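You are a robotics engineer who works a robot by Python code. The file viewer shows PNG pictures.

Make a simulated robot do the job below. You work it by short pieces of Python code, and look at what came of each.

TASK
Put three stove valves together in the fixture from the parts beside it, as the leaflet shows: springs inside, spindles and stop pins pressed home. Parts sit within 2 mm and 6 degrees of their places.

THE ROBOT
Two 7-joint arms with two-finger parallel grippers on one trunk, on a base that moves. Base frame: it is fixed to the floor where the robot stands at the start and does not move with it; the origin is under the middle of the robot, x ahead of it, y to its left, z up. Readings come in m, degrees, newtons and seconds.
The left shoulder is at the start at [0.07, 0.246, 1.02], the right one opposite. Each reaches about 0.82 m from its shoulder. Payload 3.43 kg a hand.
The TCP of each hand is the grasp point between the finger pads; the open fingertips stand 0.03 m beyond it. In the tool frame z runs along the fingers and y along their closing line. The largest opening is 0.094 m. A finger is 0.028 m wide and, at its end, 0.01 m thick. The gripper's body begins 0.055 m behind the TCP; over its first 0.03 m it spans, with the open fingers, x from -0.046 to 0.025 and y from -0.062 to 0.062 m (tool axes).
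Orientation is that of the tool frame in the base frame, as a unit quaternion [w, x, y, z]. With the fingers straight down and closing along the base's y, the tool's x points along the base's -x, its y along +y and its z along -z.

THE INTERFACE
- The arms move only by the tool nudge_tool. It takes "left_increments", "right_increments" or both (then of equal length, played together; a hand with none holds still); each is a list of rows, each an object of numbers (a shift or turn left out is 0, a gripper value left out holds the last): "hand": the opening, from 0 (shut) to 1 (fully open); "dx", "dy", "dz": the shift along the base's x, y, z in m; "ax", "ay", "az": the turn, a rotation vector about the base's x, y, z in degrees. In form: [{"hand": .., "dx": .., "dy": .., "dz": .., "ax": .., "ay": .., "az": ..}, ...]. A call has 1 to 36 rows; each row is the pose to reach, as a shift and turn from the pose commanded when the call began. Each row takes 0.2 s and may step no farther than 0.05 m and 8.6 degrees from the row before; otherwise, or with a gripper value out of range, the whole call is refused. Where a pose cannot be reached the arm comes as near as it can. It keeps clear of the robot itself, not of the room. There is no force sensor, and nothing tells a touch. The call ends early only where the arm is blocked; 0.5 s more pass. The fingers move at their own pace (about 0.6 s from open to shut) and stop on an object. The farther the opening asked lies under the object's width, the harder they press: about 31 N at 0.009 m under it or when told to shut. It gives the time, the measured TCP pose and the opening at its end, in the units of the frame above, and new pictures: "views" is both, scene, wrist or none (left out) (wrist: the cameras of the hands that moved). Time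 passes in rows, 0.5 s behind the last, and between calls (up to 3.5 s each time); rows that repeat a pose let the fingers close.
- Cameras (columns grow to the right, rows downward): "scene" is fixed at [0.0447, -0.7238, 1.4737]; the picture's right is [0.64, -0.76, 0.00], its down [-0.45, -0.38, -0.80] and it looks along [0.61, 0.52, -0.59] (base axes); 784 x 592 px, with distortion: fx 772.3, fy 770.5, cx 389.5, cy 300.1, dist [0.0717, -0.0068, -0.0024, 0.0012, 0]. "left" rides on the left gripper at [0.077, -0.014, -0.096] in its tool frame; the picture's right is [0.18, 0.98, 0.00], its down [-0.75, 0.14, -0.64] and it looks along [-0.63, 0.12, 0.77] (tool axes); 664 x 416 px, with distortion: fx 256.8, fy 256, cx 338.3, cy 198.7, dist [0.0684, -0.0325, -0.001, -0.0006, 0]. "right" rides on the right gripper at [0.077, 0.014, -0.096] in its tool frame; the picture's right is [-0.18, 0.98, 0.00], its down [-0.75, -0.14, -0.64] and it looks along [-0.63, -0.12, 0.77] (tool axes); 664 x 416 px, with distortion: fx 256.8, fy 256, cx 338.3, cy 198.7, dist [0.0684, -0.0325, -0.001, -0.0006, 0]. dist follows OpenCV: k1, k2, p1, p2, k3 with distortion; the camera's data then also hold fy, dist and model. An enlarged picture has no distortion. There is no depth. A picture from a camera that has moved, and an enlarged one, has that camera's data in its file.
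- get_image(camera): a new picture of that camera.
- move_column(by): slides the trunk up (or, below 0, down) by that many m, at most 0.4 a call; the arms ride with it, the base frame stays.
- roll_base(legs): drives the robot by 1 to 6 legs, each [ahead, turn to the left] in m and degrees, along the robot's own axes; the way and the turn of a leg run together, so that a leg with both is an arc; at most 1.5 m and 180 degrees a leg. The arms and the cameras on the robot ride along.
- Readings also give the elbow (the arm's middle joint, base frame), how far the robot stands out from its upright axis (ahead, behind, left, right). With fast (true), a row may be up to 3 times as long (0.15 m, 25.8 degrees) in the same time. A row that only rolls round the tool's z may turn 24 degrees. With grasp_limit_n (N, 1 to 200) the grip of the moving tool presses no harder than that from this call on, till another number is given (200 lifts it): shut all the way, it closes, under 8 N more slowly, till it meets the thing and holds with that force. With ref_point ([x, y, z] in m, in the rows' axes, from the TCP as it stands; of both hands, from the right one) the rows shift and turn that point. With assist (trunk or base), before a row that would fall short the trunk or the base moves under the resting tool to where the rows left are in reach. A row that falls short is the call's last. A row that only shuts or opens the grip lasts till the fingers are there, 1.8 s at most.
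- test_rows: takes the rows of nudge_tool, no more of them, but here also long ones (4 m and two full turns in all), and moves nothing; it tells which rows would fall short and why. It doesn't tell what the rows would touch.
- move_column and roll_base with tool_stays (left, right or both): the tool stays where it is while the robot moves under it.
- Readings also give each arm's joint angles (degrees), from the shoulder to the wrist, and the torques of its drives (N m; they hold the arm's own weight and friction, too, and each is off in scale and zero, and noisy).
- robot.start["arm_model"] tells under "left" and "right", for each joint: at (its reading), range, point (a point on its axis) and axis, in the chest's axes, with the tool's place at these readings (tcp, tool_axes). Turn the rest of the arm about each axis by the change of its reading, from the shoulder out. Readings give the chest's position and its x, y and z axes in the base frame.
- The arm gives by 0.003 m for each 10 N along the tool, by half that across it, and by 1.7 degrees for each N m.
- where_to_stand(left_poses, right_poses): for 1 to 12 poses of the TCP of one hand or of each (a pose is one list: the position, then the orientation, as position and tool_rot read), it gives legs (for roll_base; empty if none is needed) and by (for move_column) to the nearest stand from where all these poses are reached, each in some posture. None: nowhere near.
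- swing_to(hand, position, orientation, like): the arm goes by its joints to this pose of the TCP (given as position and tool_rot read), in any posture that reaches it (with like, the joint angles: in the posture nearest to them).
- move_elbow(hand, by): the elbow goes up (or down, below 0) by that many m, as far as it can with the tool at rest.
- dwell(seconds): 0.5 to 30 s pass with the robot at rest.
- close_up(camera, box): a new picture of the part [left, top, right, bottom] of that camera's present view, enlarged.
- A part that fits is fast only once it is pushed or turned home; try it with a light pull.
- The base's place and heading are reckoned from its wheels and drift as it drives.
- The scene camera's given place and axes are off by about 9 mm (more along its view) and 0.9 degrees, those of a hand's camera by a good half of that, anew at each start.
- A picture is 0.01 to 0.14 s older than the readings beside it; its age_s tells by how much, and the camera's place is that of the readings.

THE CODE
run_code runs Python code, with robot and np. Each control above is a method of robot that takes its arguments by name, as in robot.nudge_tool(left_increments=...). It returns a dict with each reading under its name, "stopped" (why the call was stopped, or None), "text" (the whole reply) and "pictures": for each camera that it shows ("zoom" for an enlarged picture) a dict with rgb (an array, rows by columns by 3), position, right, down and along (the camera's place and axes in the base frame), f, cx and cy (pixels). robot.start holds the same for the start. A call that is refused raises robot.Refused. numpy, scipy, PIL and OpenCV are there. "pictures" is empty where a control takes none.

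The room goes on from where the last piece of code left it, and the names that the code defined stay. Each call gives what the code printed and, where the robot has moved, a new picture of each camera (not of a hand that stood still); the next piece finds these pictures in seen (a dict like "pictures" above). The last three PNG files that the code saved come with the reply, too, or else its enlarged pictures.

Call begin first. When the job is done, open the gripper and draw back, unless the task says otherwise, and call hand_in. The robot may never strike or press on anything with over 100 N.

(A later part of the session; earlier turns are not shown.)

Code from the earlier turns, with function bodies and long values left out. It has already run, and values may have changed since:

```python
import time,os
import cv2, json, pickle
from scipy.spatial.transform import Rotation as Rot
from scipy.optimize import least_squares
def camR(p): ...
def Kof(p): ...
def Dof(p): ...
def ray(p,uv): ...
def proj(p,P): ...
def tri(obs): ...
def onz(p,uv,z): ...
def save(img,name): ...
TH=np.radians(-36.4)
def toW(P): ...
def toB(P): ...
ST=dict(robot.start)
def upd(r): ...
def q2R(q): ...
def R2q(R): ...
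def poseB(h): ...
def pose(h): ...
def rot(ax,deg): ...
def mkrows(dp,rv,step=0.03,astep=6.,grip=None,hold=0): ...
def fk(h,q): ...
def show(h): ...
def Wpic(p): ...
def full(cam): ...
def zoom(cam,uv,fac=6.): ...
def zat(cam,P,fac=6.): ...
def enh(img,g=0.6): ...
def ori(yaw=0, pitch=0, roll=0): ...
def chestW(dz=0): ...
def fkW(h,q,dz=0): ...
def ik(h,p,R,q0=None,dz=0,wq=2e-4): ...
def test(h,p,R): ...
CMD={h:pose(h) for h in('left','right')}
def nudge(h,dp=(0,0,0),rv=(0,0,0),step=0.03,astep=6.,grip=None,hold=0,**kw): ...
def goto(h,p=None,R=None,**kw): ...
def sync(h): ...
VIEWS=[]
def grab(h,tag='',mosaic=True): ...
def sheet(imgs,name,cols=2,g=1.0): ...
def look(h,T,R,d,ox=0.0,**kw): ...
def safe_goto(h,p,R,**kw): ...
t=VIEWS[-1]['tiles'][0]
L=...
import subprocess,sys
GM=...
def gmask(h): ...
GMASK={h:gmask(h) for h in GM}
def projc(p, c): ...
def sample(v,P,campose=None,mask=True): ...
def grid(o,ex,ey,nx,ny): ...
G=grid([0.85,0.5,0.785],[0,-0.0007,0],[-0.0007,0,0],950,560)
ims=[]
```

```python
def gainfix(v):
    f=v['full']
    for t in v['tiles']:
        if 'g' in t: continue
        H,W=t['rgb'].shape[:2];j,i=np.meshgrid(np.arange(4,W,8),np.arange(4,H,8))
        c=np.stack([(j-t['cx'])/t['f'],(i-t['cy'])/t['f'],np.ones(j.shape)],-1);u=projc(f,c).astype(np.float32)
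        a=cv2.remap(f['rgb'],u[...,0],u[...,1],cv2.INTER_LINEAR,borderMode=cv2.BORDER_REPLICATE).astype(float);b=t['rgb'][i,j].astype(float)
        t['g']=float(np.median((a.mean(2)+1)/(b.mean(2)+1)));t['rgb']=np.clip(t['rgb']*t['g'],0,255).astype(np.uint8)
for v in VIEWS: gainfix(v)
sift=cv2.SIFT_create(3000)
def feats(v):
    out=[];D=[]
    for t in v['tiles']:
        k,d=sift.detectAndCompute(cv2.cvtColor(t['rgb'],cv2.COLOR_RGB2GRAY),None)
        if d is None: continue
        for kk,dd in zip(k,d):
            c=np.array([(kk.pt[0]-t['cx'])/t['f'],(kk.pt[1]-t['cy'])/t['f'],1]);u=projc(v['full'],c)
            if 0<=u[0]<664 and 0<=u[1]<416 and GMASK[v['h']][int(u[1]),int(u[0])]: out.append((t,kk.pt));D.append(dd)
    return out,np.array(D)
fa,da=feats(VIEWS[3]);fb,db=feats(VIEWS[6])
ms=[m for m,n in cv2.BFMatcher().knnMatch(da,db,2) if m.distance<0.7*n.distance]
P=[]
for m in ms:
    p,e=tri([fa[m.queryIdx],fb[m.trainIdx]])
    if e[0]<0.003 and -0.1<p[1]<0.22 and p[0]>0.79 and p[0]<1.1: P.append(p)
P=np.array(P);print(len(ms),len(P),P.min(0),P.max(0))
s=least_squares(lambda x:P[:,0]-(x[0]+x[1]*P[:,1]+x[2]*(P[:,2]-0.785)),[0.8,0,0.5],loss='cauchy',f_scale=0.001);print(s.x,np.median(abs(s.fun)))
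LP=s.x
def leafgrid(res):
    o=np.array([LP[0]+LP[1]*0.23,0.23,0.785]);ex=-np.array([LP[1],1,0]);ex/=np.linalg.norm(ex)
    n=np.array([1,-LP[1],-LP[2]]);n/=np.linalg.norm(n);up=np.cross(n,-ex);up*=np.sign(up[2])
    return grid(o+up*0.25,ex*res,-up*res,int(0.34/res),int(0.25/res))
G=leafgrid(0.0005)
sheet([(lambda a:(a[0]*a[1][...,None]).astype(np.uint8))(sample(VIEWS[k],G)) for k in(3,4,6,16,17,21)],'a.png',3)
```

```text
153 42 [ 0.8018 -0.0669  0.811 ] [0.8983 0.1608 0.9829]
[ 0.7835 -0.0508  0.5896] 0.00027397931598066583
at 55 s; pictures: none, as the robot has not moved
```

View /workdir/runs/start0/a.png

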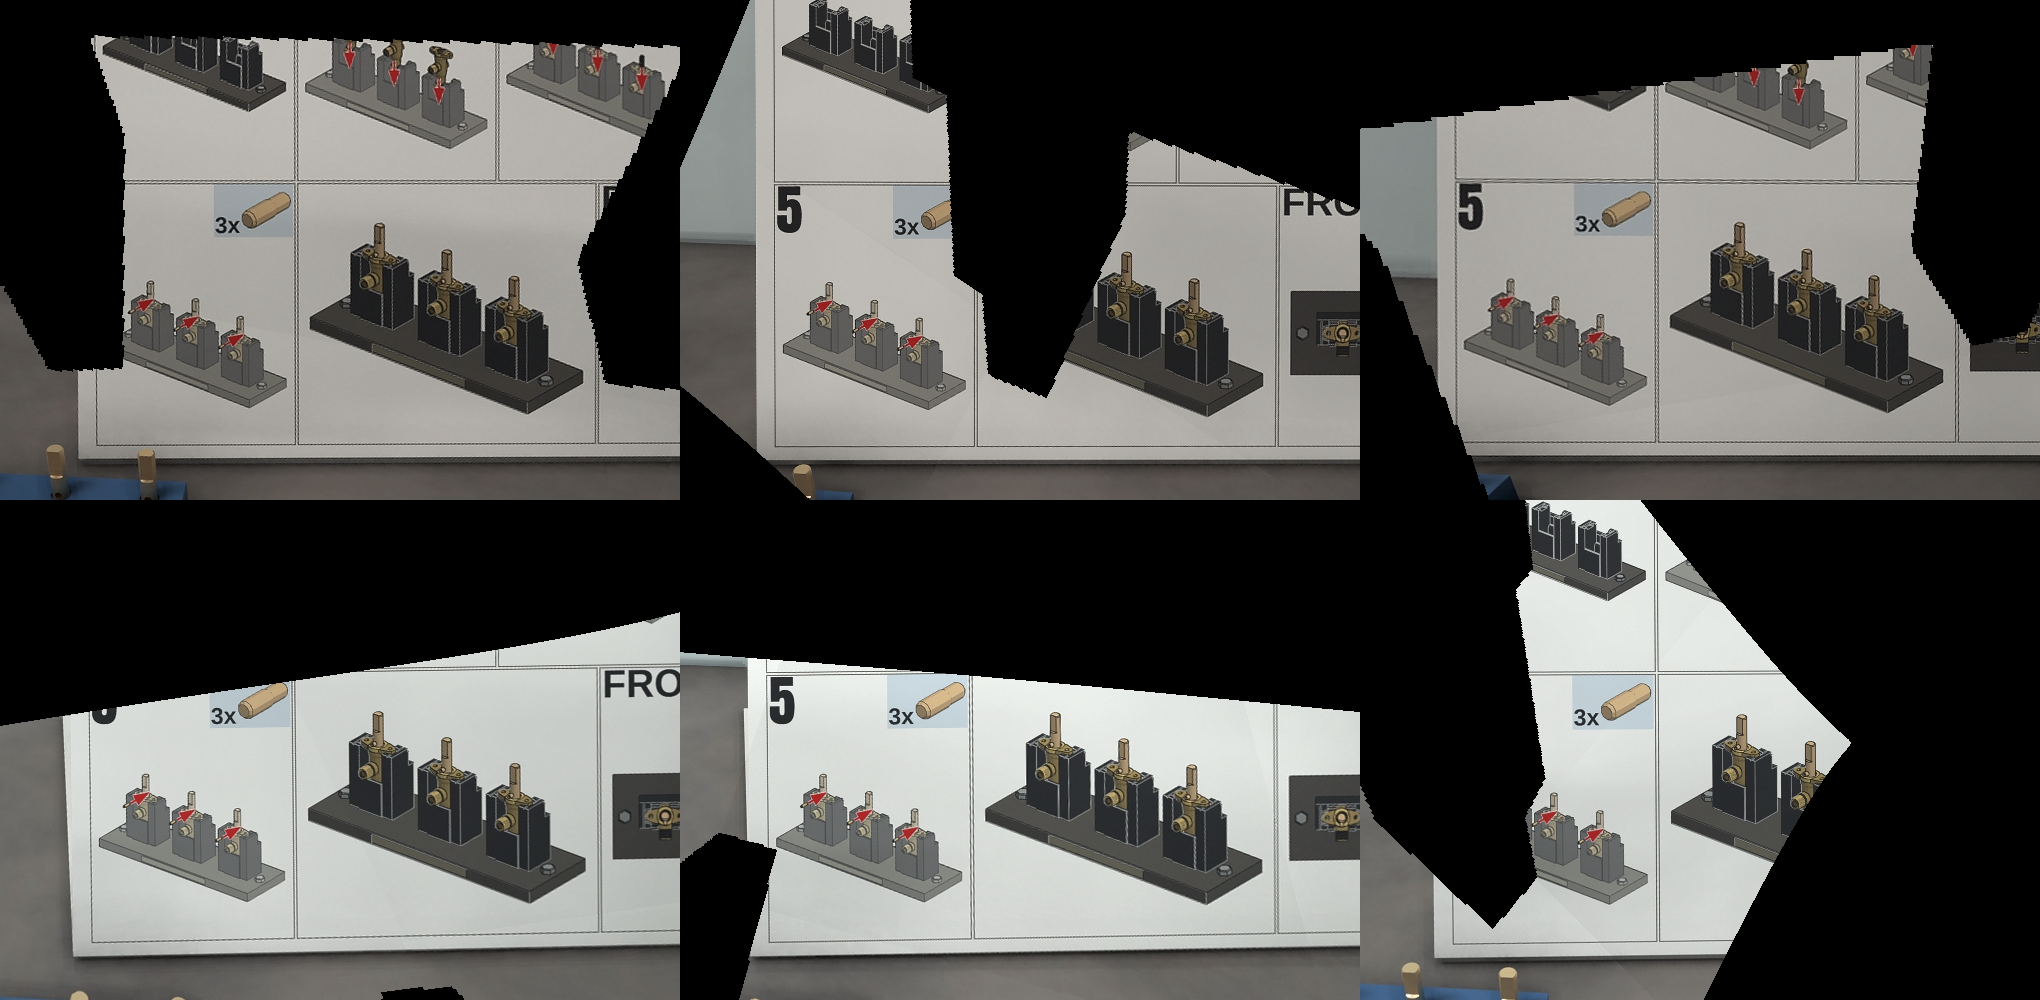

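```python
from scipy.sparse import lil_matrix
def Rv(x): return Rot.from_rotvec(x).as_matrix()
def rvec(R): return Rot.from_matrix(R).as_rotvec()
# nominal mounts: mean of reported camera pose in the measured tool frame
NOM={}
for h in('left','right'):
    vs=[v for v in VIEWS if v['h']==h]
    NOM[h]=(np.mean([v['meas'][1].T@(v['full']['position']-v['meas'][0]) for v in vs],0),Rot.from_matrix([v['meas'][1].T@camR(v['full']) for v in vs]).mean().as_matrix())
    print(h,NOM[h][0])
def toolest(v):
    t,Q=NOM[v['h']];Rc=Rot.from_matrix(camR(v['full'])).as_matrix()@Q.T
    R=Rot.from_matrix([Rc,v['meas'][1]]).mean().as_matrix()
    return (v['meas'][0]+v['full']['position']-R@t)/2,R
for v in VIEWS:
    v['tool']=toolest(v);t,Q=NOM[v['h']];v['cam']=(v['tool'][0]+v['tool'][1]@t,v['tool'][1]@Q)
def hpimg(v,G,s1,s2,objmask=False):
    im,ok=sample(v,G);g=im.mean(2);w=ok.astype(np.float32)
    if objmask:
        gs=cv2.GaussianBlur(g,(0,0),1.0);gm=np.hypot(cv2.Sobel(gs,cv2.CV_32F,1,0),cv2.Sobel(gs,cv2.CV_32F,0,1))/8/(gs+5)
        ok=ok&~(cv2.dilate((gm>0.022).astype(np.uint8),np.ones((9,9),np.uint8))>0);w=ok.astype(np.float32)
    lo=cv2.GaussianBlur(g*w,(0,0),s2)/(cv2.GaussianBlur(w,(0,0),s2)+1e-6)
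    hi=cv2.GaussianBlur(g*w,(0,0),s1)/(cv2.GaussianBlur(w,(0,0),s1)+1e-6)
    return ((hi-lo)/(lo+5)*w).astype(np.float32),ok
def peak(r):
    i,j=np.unravel_index(np.argmax(r),r.shape)
    if i in(0,r.shape[0]-1) or j in(0,r.shape[1]-1): return None
    n=r[i-1:i+2,j-1:j+2];g=np.array([n[1,2]-n[1,0],n[2,1]-n[0,1]])/2
    Hh=np.array([[n[1,2]-2*n[1,1]+n[1,0],(n[2,2]-n[2,0]-n[0,2]+n[0,0])/4],[0,n[2,1]-2*n[1,1]+n[0,1]]]);Hh[1,0]=Hh[0,1]
    ev=np.linalg.eigvalsh(-Hh)
    if ev[0]<=0 or ev[1]/ev[0]>8: return None
    d=-np.linalg.solve(Hh,g)
    if abs(d).max()>1.2: return None
    return j+d[0],i+d[1],r[i,j]
def match_plane(vs,G,hs,stride,srch,s1,s2,thr,objmask,sig,minstd):
    H=[hpimg(v,G,s1,s2,objmask) for v in vs];ex=G[0,1]-G[0,0];ey=G[1,0]-G[0,0];n=np.cross(ex,ey);n/=np.linalg.norm(n);T=[]
    for i in range(hs+srch,G.shape[0]-hs-srch,stride):
        for j in range(hs+srch,G.shape[1]-hs-srch,stride):
            P=G[i,j];c=[]
            for k,v in enumerate(vs):
                if H[k][1][i-hs:i+hs+1,j-hs:j+hs+1].mean()>0.985:
                    d=P-v['cam'][0];L=np.linalg.norm(d);cs=abs(d@n)/L
                    if cs>0.35: c.append((L/cs,k))
            if len(c)<2: continue
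            c.sort();k0=c[0][1];tp=H[k0][0][i-hs:i+hs+1,j-hs:j+hs+1]
            if tp.std()<minstd: continue
            ob=[(k0,P)]
            for _,k in c[1:]:
                pk=peak(cv2.matchTemplate(H[k][0][i-hs-srch:i+hs+srch+1,j-hs-srch:j+hs+srch+1],tp,cv2.TM_CCOEFF_NORMED))
                if pk and pk[2]>thr: ob.append((k,P+(pk[0]-srch)*ex+(pk[1]-srch)*ey))
            if len(ob)>=2:
                o2=[]
                for k,Q in ob:
                    cc=(Q-vs[k]['cam'][0])@vs[k]['cam'][1];o2.append((k,cc/np.linalg.norm(cc)))
                T.append(dict(P=P.copy(),obs=o2,sig=sig,kind='t' if objmask else 'l'))
    return T
ZT=0.785
def tabgrid(res): return grid([0.84,0.5,ZT],[0,-res,0],[-res,0,0],int(0.75/res),int(0.37/res))
t0=time.time()
TL=match_plane(VIEWS,leafgrid(0.0003),20,36,36,0.8,8,0.8,False,0.00012,0.03)
TT=match_plane(VIEWS,tabgrid(0.0006),22,30,18,1.5,9,0.72,True,0.0005,0.002)
print(len(TL),sum(len(t['obs']) for t in TL),len(TT),sum(len(t['obs']) for t in TT),time.time()-t0)
for T in(TL,TT): print(np.bincount([k for t in T for k,_ in t['obs']],minlength=len(VIEWS)))
```

```text
left [ 0.0766 -0.0136 -0.0969]
right [ 0.0766  0.0146 -0.0962]
152 895 325 1404 26.00706195831299
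[ 43  30   3 127  89  97 123  53   1   1   5  28   0   0   0   0 110 103   8   0   6  68]
[136  72  87  78  56  66  41  87  79  75  47  74  41  53  58  61  65  39  45  49  41  54]
at 55 s; pictures: none, as the robot has not moved
```

```python
import scipy.sparse as sp, scipy.sparse.linalg as spl
def skew(a): return np.array([[0,-a[2],a[1]],[a[2],0,-a[0]],[-a[1],a[0],0]])
HE={h:(NOM[h][0].copy(),NOM[h][1].copy()) for h in NOM}
def BA(vs,T,iters=12,sp_=0.0006,sr=np.radians(0.15)):
    global ZT,LP
    nv=len(vs);oh={'left':6*nv,'right':6*nv+6};op=6*nv+12;oP=op+4;N=oP+3*len(T)
    for it in range(iters):
        I=[];J=[];V=[];rr=[];stats=[]
        def add(res,blocks):
            n0=len(rr)
            for c0,B in blocks:
                B=np.atleast_2d(B)
                for a in range(B.shape[0]):
                    for b in range(B.shape[1]): I.append(n0+a);J.append(c0+b);V.append(B[a,b])
            rr.extend(np.atleast_1d(res))
        for k,v in enumerate(vs):
            if v['h'] not in HE: continue
            p,R=v['tool'];t,Q=HE[v['h']];o,C=v['cam']
            add((o-p-R@t)/sp_,[(6*k,np.eye(3)/sp_),(oh[v['h']],-R/sp_)])
            add(rvec(C@(R@Q).T)/sr,[(6*k+3,np.eye(3)/sr),(oh[v['h']]+3,-R/sr)])
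        for h in HE:
            add((HE[h][0]-NOM[h][0])/0.005,[(oh[h],np.eye(3)/0.005)])
        ks=[max(1,30/(1+it)**2)][0]
        for m,t in enumerate(T):
            P=t['P'];s=0.0001
            if t['kind']=='t': add((P[2]-ZT)/s,[(oP+3*m+2,[[1/s]]),(op,[[-1/s]])])
            elif t['kind']=='l': add((P[0]-LP[0]-LP[1]*P[1]-LP[2]*(P[2]-0.785))/s,[(oP+3*m,np.array([[1,-LP[1],-LP[2]]])/s),(op+1,-np.array([[1,P[1],P[2]-0.785]])/s)])
            for k,d in t['obs']:
                o,C=vs[k]['cam'];w=P-o;L=np.linalg.norm(w);dw=C@d
                e1=np.cross(dw,[0.3,0.5,0.81]);e1/=np.linalg.norm(e1);E=np.array([e1,np.cross(dw,e1)])
                L0=t.setdefault('L',{}).setdefault(k,L)
                u=w/L;r=E@u*L0;e=np.linalg.norm(r)/t['sig'];wt=1/t['sig']/np.sqrt(1+(e/(1.5*ks))**2);stats.append((t['kind'],k,np.linalg.norm(r)))
                A=E@(np.eye(3)-np.outer(u,u))*L0/L
                add(r*wt,[(oP+3*m,A*wt),(6*k,-A*wt),(6*k+3,E@skew(u)*L0*wt)])
        Jm=sp.csr_matrix((V,(I,J)),shape=(len(rr),N));rr=np.array(rr)
        dx=spl.spsolve((Jm.T@Jm+1e-3*sp.eye(N)).tocsc(),-Jm.T@rr)
        for k,v in enumerate(vs): v['cam']=(v['cam'][0]+dx[6*k:6*k+3],Rv(dx[6*k+3:6*k+6])@v['cam'][1])
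        for h in HE: HE[h]=(HE[h][0]+dx[oh[h]:oh[h]+3],Rv(dx[oh[h]+3:oh[h]+6])@HE[h][1])
        ZT+=dx[op];LP=LP+dx[op+1:op+4]
        for m,t in enumerate(T): t['P']=t['P']+dx[oP+3*m:oP+3*m+3]
    for kd in sorted(set(s[0] for s in stats)): print(kd,'median mm',1000*np.median([s[2] for s in stats if s[0]==kd]),'90%',1000*np.percentile([s[2] for s in stats if s[0]==kd],90))
    for h in HE: print(h,'dHE mm',(HE[h][0]-NOM[h][0])*1000,'deg',np.degrees(rvec(HE[h][1]@NOM[h][1].T)))
    print('ZT',ZT,'LP',LP)
def report(vs):
    for v in vs:
        if v['h'] not in HE: continue
        t,Q=HE[v['h']];R=v['cam'][1]@Q.T;p=v['cam'][0]-R@t
        print(v['h'][0],'vs read',((p-v['tool'][0])*1000).round(1),np.degrees(rvec(R@v['tool'][1].T)).round(2),' vs cmd',((p-v['cmd'][0])*1000).round(1),np.degrees(rvec(R@v['cmd'][1].T)).round(2))
BA(VIEWS,TL+TT)
TL=match_plane(VIEWS,leafgrid(0.00025),22,40,10,0.8,8,0.85,False,0.00008,0.03)
TT=match_plane(VIEWS,tabgrid(0.0006),22,28,6,1.5,9,0.72,True,0.0004,0.002)
BA(VIEWS,TL+TT);report(VIEWS)
```

```text
l median mm 0.03178236429181538 90% 0.0740697947447852
t median mm 0.18932403313581733 90% 0.4489905874865682
left dHE mm [-4.376   1.115   4.6203] deg [0.1742 0.2044 0.1623]
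right dHE mm [-0.9451  1.2291 -2.695 ] deg [-0.0003 -0.0314 -0.5888]
ZT 0.7995570729541216 LP [ 0.7847 -0.0706  0.5778]
l median mm 0.010976980440690474 90% 0.026747354703328563
t median mm 0.17636524942088497 90% 0.45216133101622463
left dHE mm [-4.4538  1.0474  4.458 ] deg [0.2027 0.2261 0.1544]
right dHE mm [-1.0903  1.4404 -2.8973] deg [ 0.019  -0.0165 -0.5885]
ZT 0.7996788841404903 LP [ 0.7848 -0.0706  0.5774]
r vs read [-1.   0.2 -0.5] [ 0.02  0.03 -0.06]  vs cmd [-1.1  0.6 -0.3] [ 0.1   0.04 -0.09]
l vs read [-0.1  0.   0. ] [-0.03 -0.05  0.04]  vs cmd [ 0.2 -0.3 -0.2] [-0.03 -0.09  0.07]
r vs read [-0.1  0.5 -0.4] [ 0.   -0.1  -0.02]  vs cmd [-2.3  0.3 -0.9] [ 0.13 -0.02 -0.  ]
r vs read [-0.3 -0.6 -0. ] [0.15 0.04 0.03]  vs cmd [ 0.1 -0.1 -1. ] [0.22 0.06 0.3 ]
r vs read [0.4 0.  0.2] [-0.05  0.    0.14]  vs cmd [-1.2  0.3 -0.4] [0.26 0.18 0.4 ]
r vs read [-0.3 -0.2  0. ] [-0.04 -0.03  0.  ]  vs cmd [-2.7  1.1  1.2] [ 0.31 -0.14  0.13]
r vs read [-0.  -0.6 -0.1] [ 0.01 -0.03  0.05]  vs cmd [-0.8  0.7 -1.1] [ 0.35 -0.15 -0.02]
r vs read [-0.1 -0.1  0.6] [-0.01 -0.02  0.05]  vs cmd [-2.   1.3 -0.2] [ 0.09 -0.03  0.23]
r vs read [-0.3  1.1 -0.1] [-0.08 -0.03 -0.24]  vs cmd [-0.8  2.1  0.7] [ 0.21 -0.07 -0.04]
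r vs read [-0.  -0.2  0.1] [-0.04  0.04  0.06]  vs cmd [-0.9  1.5 -0.1] [-0.06  0.33 -0.09]
r vs read [ 0.  -0.2 -0.4] [-0.03  0.1   0.03]  vs cmd [-1.1  0.7 -0.1] [ 0.1   0.25 -0.19]
r vs read [ 0.8 -0.1  0.2] [-0.03  0.01  0.06]  vs cmd [-0.7  2.3 -0.2] [ 0.15  0.08 -0.02]
l vs read [ 0.7  0.  -0.1] [ 0.02 -0.03  0.14]  vs cmd [-0.9  1.2 -0.6] [ 0.11 -0.25  0.05]
l vs read [-0.5 -0.4  0.2] [-0.01  0.08  0.06]  vs cmd [ 0.4  0.4 -1.3] [-0.13  0.09  0.13]
l vs read [-0.   0.3  0.1] [ 0.12  0.04 -0.07]  vs cmd [ 0.   0.4 -0.3] [ 0.13  0.08 -0.01]
l vs read [-0.3  0.   0. ] [ 0.21 -0.17 -0.05]  vs cmd [ 0.2 -0.9  0.5] [ 0.32 -0.12 -0.05]
l vs read [-0.   0.1  0.9] [ 0.    0.17 -0.1 ]  vs cmd [-0.2 -0.3 -0.2] [-0.05 -0.01 -0.17]
l vs read [-0.2  0.4 -0.1] [0.01 0.01 0.04]  vs cmd [-0.1 -0.1 -0.8] [0.18 0.09 0.3 ]
l vs read [ 0.1  0.6 -0.3] [-0.03  0.04  0.01]  vs cmd [-0.1 -0.1  0.6] [-0.24 -0.09 -0.14]
l vs read [ 0.8 -1.2 -0.6] [-0.11 -0.09 -0.19]  vs cmd [ 0.9 -0.7  0.2] [-0.29 -0.05  0.  ]
l vs read [-0.5 -0.2 -0.1] [0.06 0.08 0.08]  vs cmd [ 0.6 -0.6 -0.4] [-0.22  0.06 -0.05]
l vs read [ 0.9  1.  -0.2] [0.05 0.05 0.05]  vs cmd [ 0.8 -1.   0.7] [-0.01  0.25 -0.09]
at 55 s; pictures: none, as the robot has not moved
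```

```python
def vpic(v,P,half,n=500,up=None,mask=False):
    o,C=v['cam'];a=np.array(P)-o;L=np.linalg.norm(a);a/=L
    if up is None: up=np.array([0,0,1.]) if a[2]>-0.9 else np.array([1.,0,0])
    r=np.cross(a,up);r/=np.linalg.norm(r);d=np.cross(a,r);res=2*half/n
    G=grid(np.array(P)-r*res*(n/2)-d*res*(n/2),r*res,d*res,n,n)
    im,ok=sample(v,G,mask=mask)
    return dict(position=o,right=r,down=d,along=a,f=L/res,cx=n/2,cy=n/2,rgb=(im*ok[...,None]).astype(np.uint8))
def ticks(img,step=50):
    im=np.ascontiguousarray(img.copy());H,W=im.shape[:2]
    for x in range(0,W,step):
        for y in range(0,H,step): cv2.circle(im,(x,y),1,(0,255,255),-1)
    for x in range(0,W,2*step): cv2.putText(im,str(x),(x+2,12),0,0.4,(0,255,255),1)
    for y in range(2*step,H,2*step): cv2.putText(im,str(y),(2,y-2),0,0.4,(0,255,255),1)
    return im
def auto(img,lo=0.5,hi=99.5,g=0.7):
    m=img.max(2)>0;a,b=np.percentile(img[m],[lo,hi]) if m.any() else (0,255)
    return (255*np.clip((img.astype(float)-a*0.7)/(b-a*0.7+1e-6),0,1)**g).astype(np.uint8)
goto('left',[0.62,0.25,0.99],ori(0,20,240));goto('left',[0.58,0.45,1.02],ori(0,20,180))
goto('right',[0.38,-0.2,1.0],ori(0,0,0))
show('left');show('right')
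N2=[0.605,0.2,0.865]
VP={k:vpic(VIEWS[k],N2,0.035,600) for k in(2,10,15,18,19,20)}
sheet([ticks(auto(p['rgb'])) for p in VP.values()],'a.png',3)
```

```text
left p [0.5811 0.4479 1.0198] x [ 0.939 -0.001  0.345] y [-0.002 -1.     0.002] z [ 0.345 -0.003 -0.939] w 0.0941 q [108.6, 73.8, 104.2, 127.6, -38.6, -125.5, -80.0]
right p [ 0.3791 -0.1983  1.0005] x [-1.    -0.001  0.002] y [-0.001  1.     0.006] z [-0.002  0.006 -1.   ] w 0.0941 q [97.3, 114.3, 122.8, 140.0, 9.9, -158.4, 99.8]
at 63 s; pictures: scene, right, left, a.png
```

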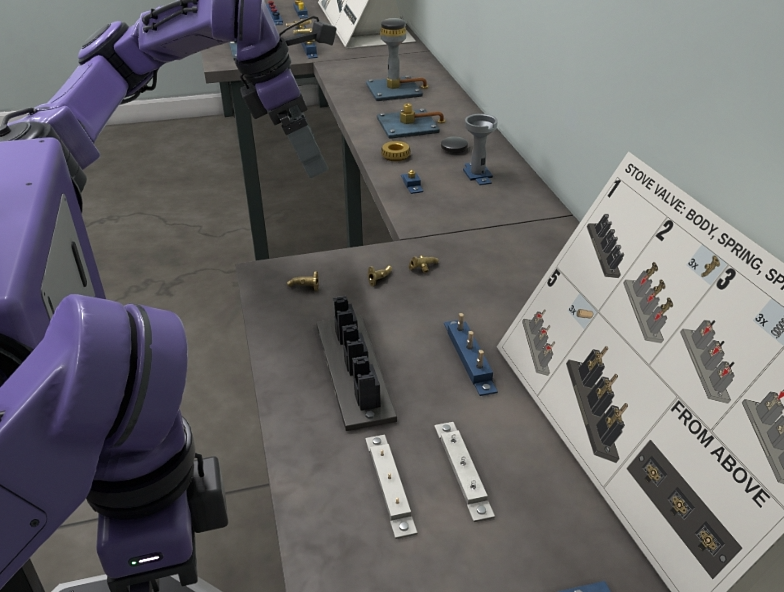

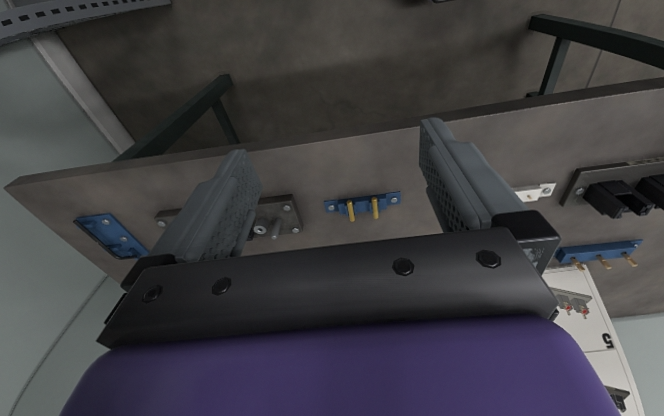

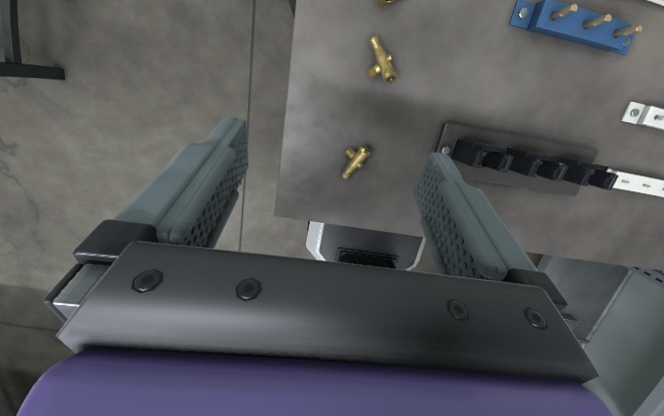

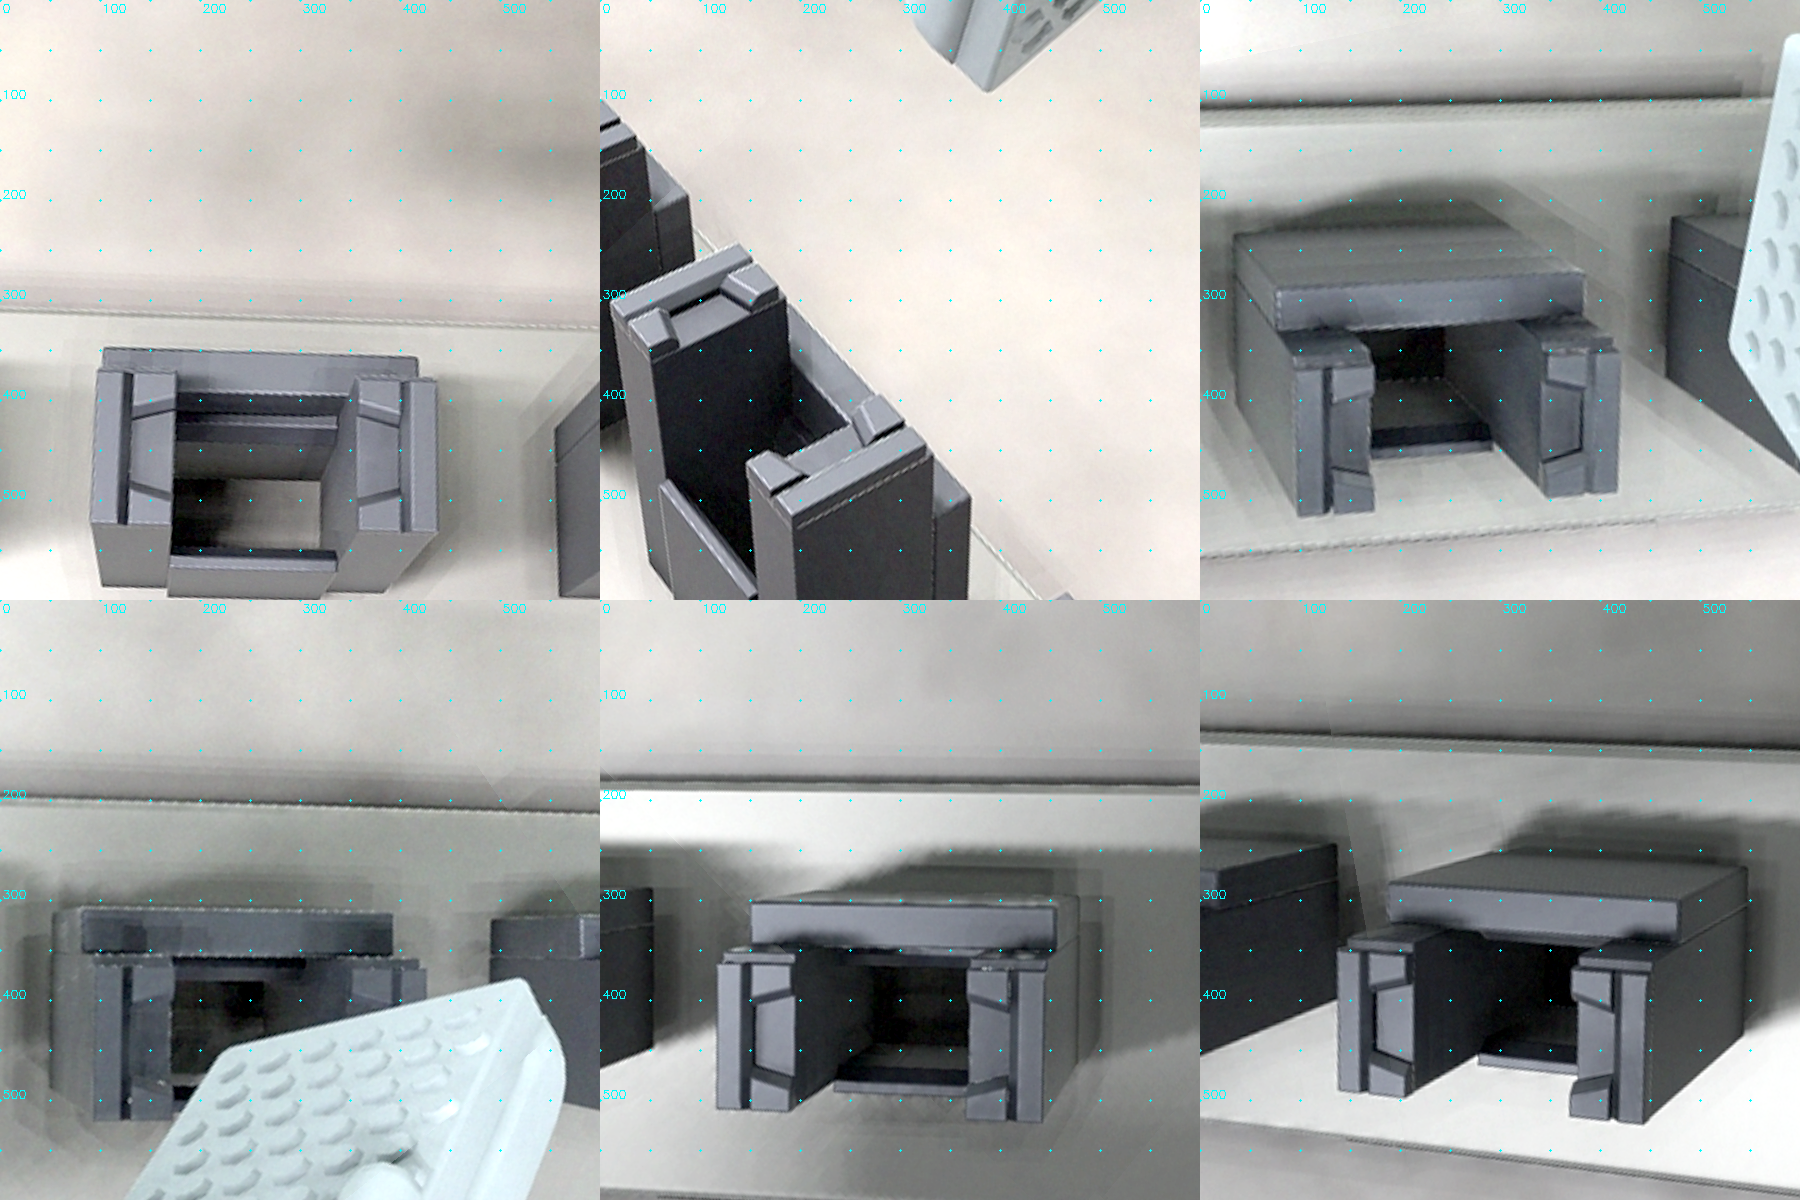

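```python
cl={2:[(90,522),(97,370),(438,532),(436,378)],19:[(117,507),(119,364),(445,521),(447,372)],20:[(138,490),(139,346),(443,524),(447,378)],10:[(12,305),(138,243),(193,515),(325,440)]}
for i in range(4): print(tri([(VP[k],cl[k][i]) for k in cl]))
def grab_scene(cs,fac=4):
    f=full('scene');v=dict(h='scene',full=f,tiles=[zoom('scene',c,fac) for c in cs]);gainfix(v);return v
SV=grab_scene([(x,y) for y in(230,370,510) for x in(325,510,690)])
SV['cam']=(SV['full']['position'].copy(),Rot.from_matrix(camR(SV['full'])).as_matrix())
G=leafgrid(0.0006);G2=tabgrid(0.0012)
sheet([sample(SV,G)[0].astype(np.uint8),sample(VIEWS[6],G)[0].astype(np.uint8),sample(SV,G2)[0].astype(np.uint8),sample(VIEWS[15],G2)[0].astype(np.uint8)],'a.png',2)
```

```text
(array([0.5793, 0.2236, 0.8603]), [0.00013, 6e-05, 0.00026, 0.00025])
(array([0.5972, 0.2233, 0.8605]), [0.00012, 0.00036, 0.00027, 7e-05])
(array([0.5788, 0.1836, 0.8608]), [0.00016, 0.00018, 0.00011, 9e-05])
(array([0.5965, 0.1833, 0.8615]), [0.00046, 0.00018, 0.00032, 0.00011])
at 63 s; pictures: a.png
```

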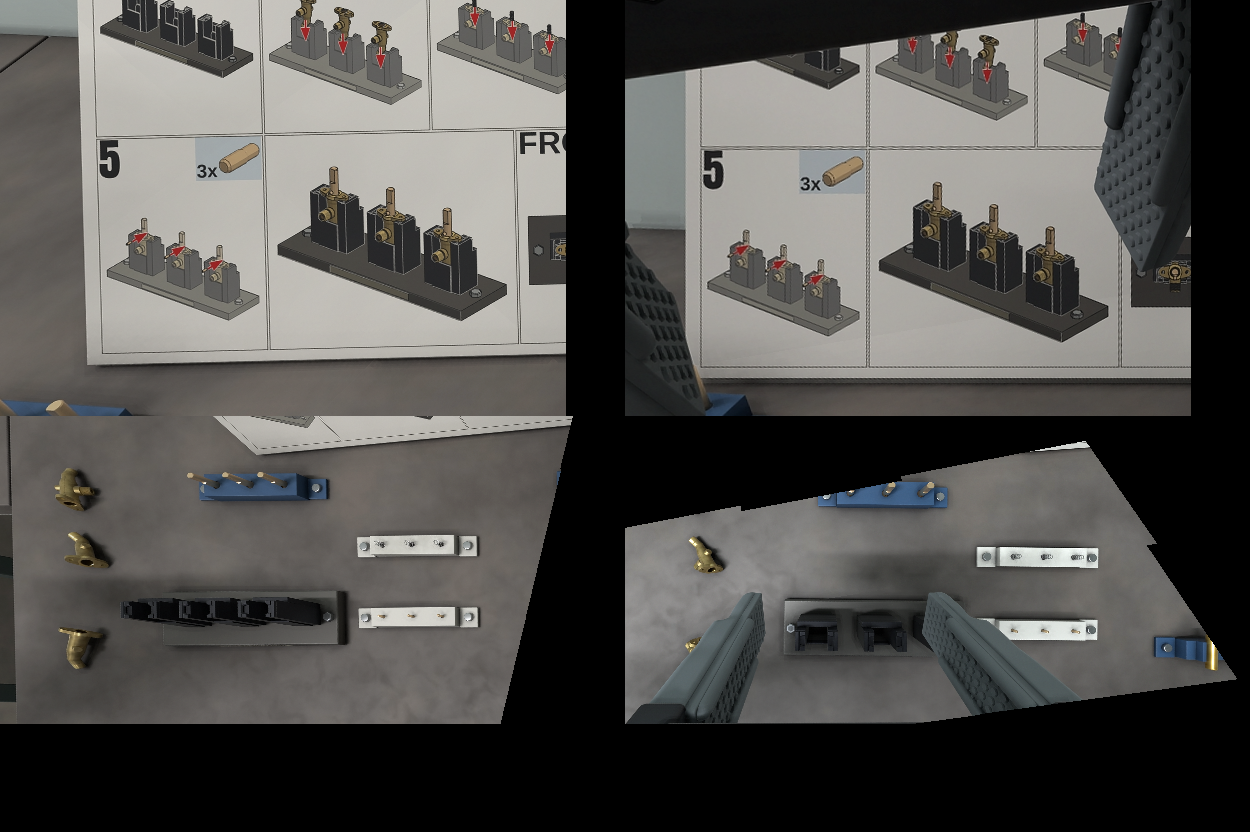

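```python
def mosaic(vs,G,s1,s2,objmask,mincos=0.4):
    ex=G[0,1]-G[0,0];ey=G[1,0]-G[0,0];n=np.cross(ex,ey);n/=np.linalg.norm(n);A=0;Wt=0
    for v in vs:
        h,ok=hpimg(v,G,s1,s2,objmask);d=G-v['cam'][0];L=np.linalg.norm(d,axis=2);cs=abs(d@n)/L
        w=cv2.erode(ok.astype(np.uint8),np.ones((7,7),np.uint8))*(cs>mincos)*(cs/L)**(2 if objmask else 6);A=A+h*w;Wt=Wt+w
    return (A/(Wt+1e-9)).astype(np.float32),Wt>0
def buildmap():
    global MAP
    GL=leafgrid(0.0003);GT=tabgrid(0.0006)
    MAP=[dict(G=GL,s=(0.8,8,False),ref=mosaic(VIEWS,GL,0.8,8,False),hs=22,stride=44,thr=0.75,sig=0.00006,minstd=0.03),dict(G=GT,s=(1.5,9,True),ref=mosaic(VIEWS,GT,1.5,9,True),hs=20,stride=24,thr=0.65,sig=0.0003,minstd=0.0015)]
def map_obs(v,srch_m):
    O=[]
    for M in MAP:
        G=M['G'];hs=M['hs'];ex=G[0,1]-G[0,0];ey=G[1,0]-G[0,0];srch=int(srch_m/np.linalg.norm(ex))+2
        h,ok=hpimg(v,G,*M['s']);ref,rok=M['ref']
        for i in range(hs+srch,G.shape[0]-hs-srch,M['stride']):
            for j in range(hs+srch,G.shape[1]-hs-srch,M['stride']):
                if ok[i-hs:i+hs+1,j-hs:j+hs+1].mean()<0.98 or rok[i-hs:i+hs+1,j-hs:j+hs+1].mean()<0.98: continue
                tp=ref[i-hs:i+hs+1,j-hs:j+hs+1]
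                if tp.std()<M['minstd']: continue
                pk=peak(cv2.matchTemplate(h[i-hs-srch:i+hs+srch+1,j-hs-srch:j+hs+srch+1],tp,cv2.TM_CCOEFF_NORMED))
                if pk and pk[2]>M['thr']:
                    Q=G[i,j]+(pk[0]-srch)*ex+(pk[1]-srch)*ey;c=(Q-v['cam'][0])@v['cam'][1];O.append((G[i,j],c/np.linalg.norm(c),M['sig']))
    return O
def pnp(v,O,prior=None,fs=1.5):
    P=np.array([o[0] for o in O]);D=np.array([o[1] for o in O]);S=np.array([o[2] for o in O]);o0,C0=v['cam'];L=np.linalg.norm(P-o0,axis=1)
    def f(x):
        C=Rv(x[3:])@C0;c=(P-o0-x[:3])@C;c/=np.linalg.norm(c,axis=1)[:,None];return ((c-D)*(L/S)[:,None]).ravel()
    s=least_squares(f,np.zeros(6),loss='cauchy',f_scale=fs,x_scale=0.001)
    v['cam']=(o0+s.x[:3],Rv(s.x[3:])@C0);e=np.linalg.norm(s.fun.reshape(-1,3),axis=1)*S
    print('pnp n',len(O),'shift',(s.x[:3]*1000).round(2),np.degrees(s.x[3:]).round(2),'med',[(sg,int((S==sg).sum()),round(1000*np.median(e[S==sg]),3)) for sg in set(S)])
buildmap()
pnp(SV,map_obs(SV,0.016),fs=20);pnp(SV,map_obs(SV,0.005),fs=3);pnp(SV,map_obs(SV,0.002));print(SV['cam'])
def ortho(v,x0,x1,y0,y1,z,res,mask=False):
    G=grid([x1,y1,z],[0,-res,0],[-res,0,0],int(round((y1-y0)/res)),int(round((x1-x0)/res)));im,ok=sample(v,G,mask=mask);return (im*ok[...,None]).astype(np.uint8)
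sheet([ticks(auto(ortho(VIEWS[k],0.57,0.605,0.11,0.30,0.8608,0.0001)),50) for k in(2,15,19,10)],'a.png',1)
```

```text
pnp n 374 shift [-16.89   7.49  -1.43] [ 0.46  0.55 -1.09] med [(np.float64(0.0003), 259, np.float64(0.271)), (np.float64(6e-05), 115, np.float64(0.085))]
pnp n 516 shift [0.09 0.01 0.15] [-0.    0.01 -0.  ] med [(np.float64(0.0003), 392, np.float64(0.315)), (np.float64(6e-05), 124, np.float64(0.018))]
pnp n 512 shift [ 0.03 -0.03 -0.04] [ 0. -0.  0.] med [(np.float64(0.0003), 382, np.float64(0.296)), (np.float64(6e-05), 130, np.float64(0.016))]
(array([ 0.4487, -0.5486,  1.4724]), array([[ 0.9678, -0.1574,  0.1965],
       [-0.2515, -0.569 ,  0.7829],
       [-0.0114, -0.8071, -0.5903]]))
at 63 s; pictures: a.png
```

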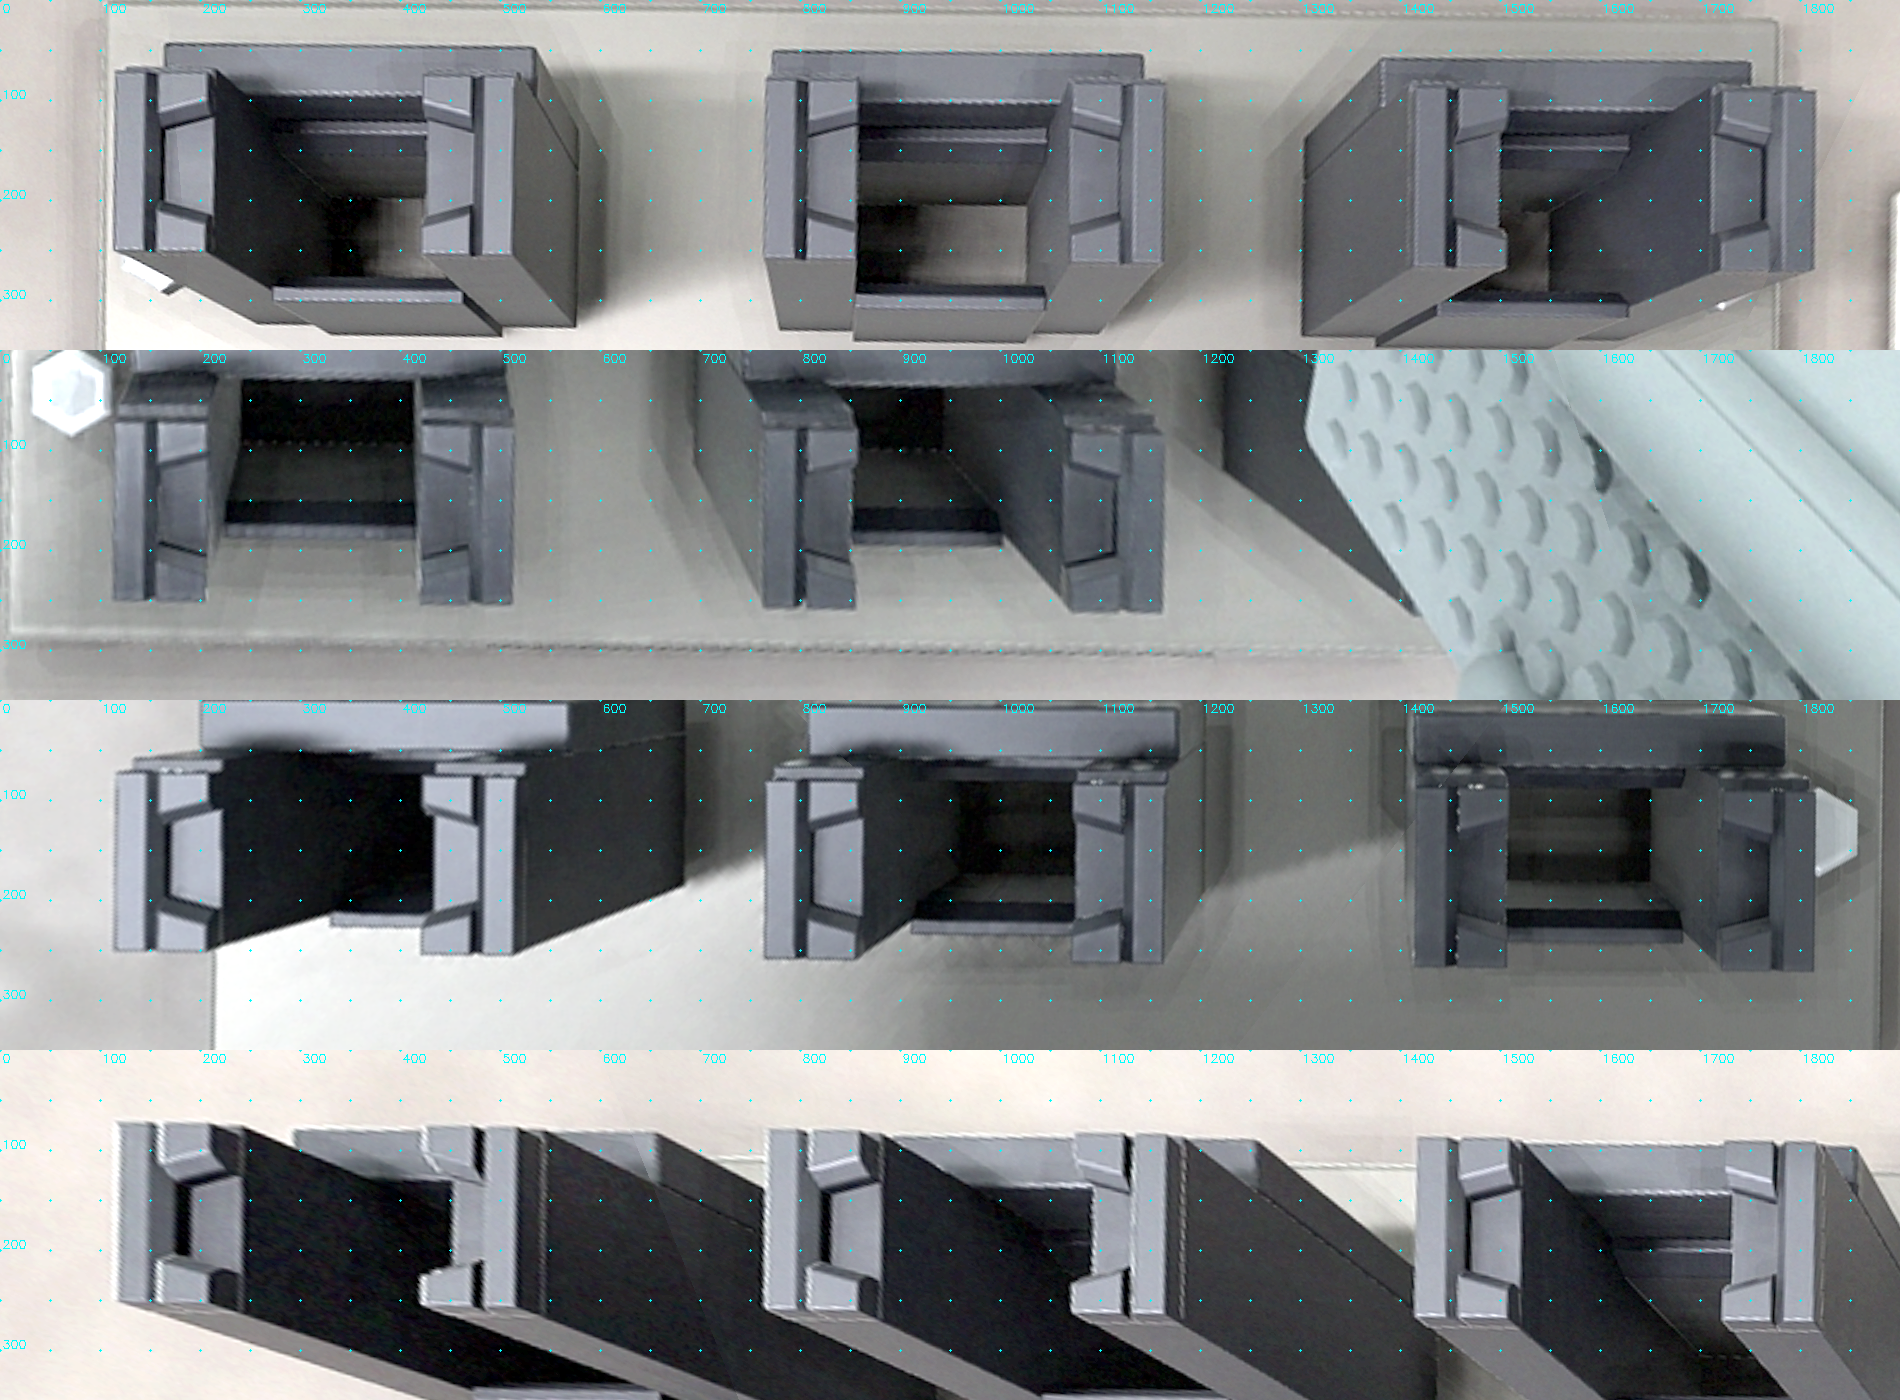

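```python
dth=np.radians(-0.73);Q_=Rot.from_euler('z',dth).as_matrix().T
TH+=dth;RW=Rot.from_euler('z',TH).as_matrix()
def _tp(p):
    for k in('position','right','down','along'): p[k]=Q_@p[k]
for v in VIEWS+[SV]:
    _tp(v['full']);[_tp(t) for t in v['tiles']]
    for k in('cam','tool','meas','cmd','chest'):
        if k in v: v[k]=(Q_@v[k][0],Q_@v[k][1])
for h in CMD: CMD[h]=(Q_@CMD[h][0],Q_@CMD[h][1])
for M in MAP: M['G']=M['G']@Q_.T
for t in TL+TT: t['P']=Q_@t['P']
PL=np.array([t['P'] for t in TL]);LP=np.linalg.lstsq(np.c_[np.ones(len(PL)),PL[:,1],PL[:,2]-0.785],PL[:,0],rcond=None)[0];print(LP)
NEST=[Q_@np.array(p) for p in([0.58875,0.2685,0.8608],[0.5879,0.2035,0.8608],[0.5871,0.1386,0.8608])];print(NEST)
SCAM=SV['cam']
ims=[]
for P in([0.545,0.405,0.81],[0.665,0.40,0.81],[0.74,0.42,0.81]):
    for v in(VIEWS[12],VIEWS[13],VIEWS[14],SV): ims.append(ticks(auto(vpic(v,P,0.04,480)['rgb'],g=0.9)))
sheet(ims,'a.png',4)
```

```text
[ 0.7856 -0.0834  0.578 ]
[array([0.5853, 0.276 , 0.8608]), array([0.5853, 0.211 , 0.8608]), array([0.5853, 0.1461, 0.8608])]
at 63 s; pictures: a.png
```

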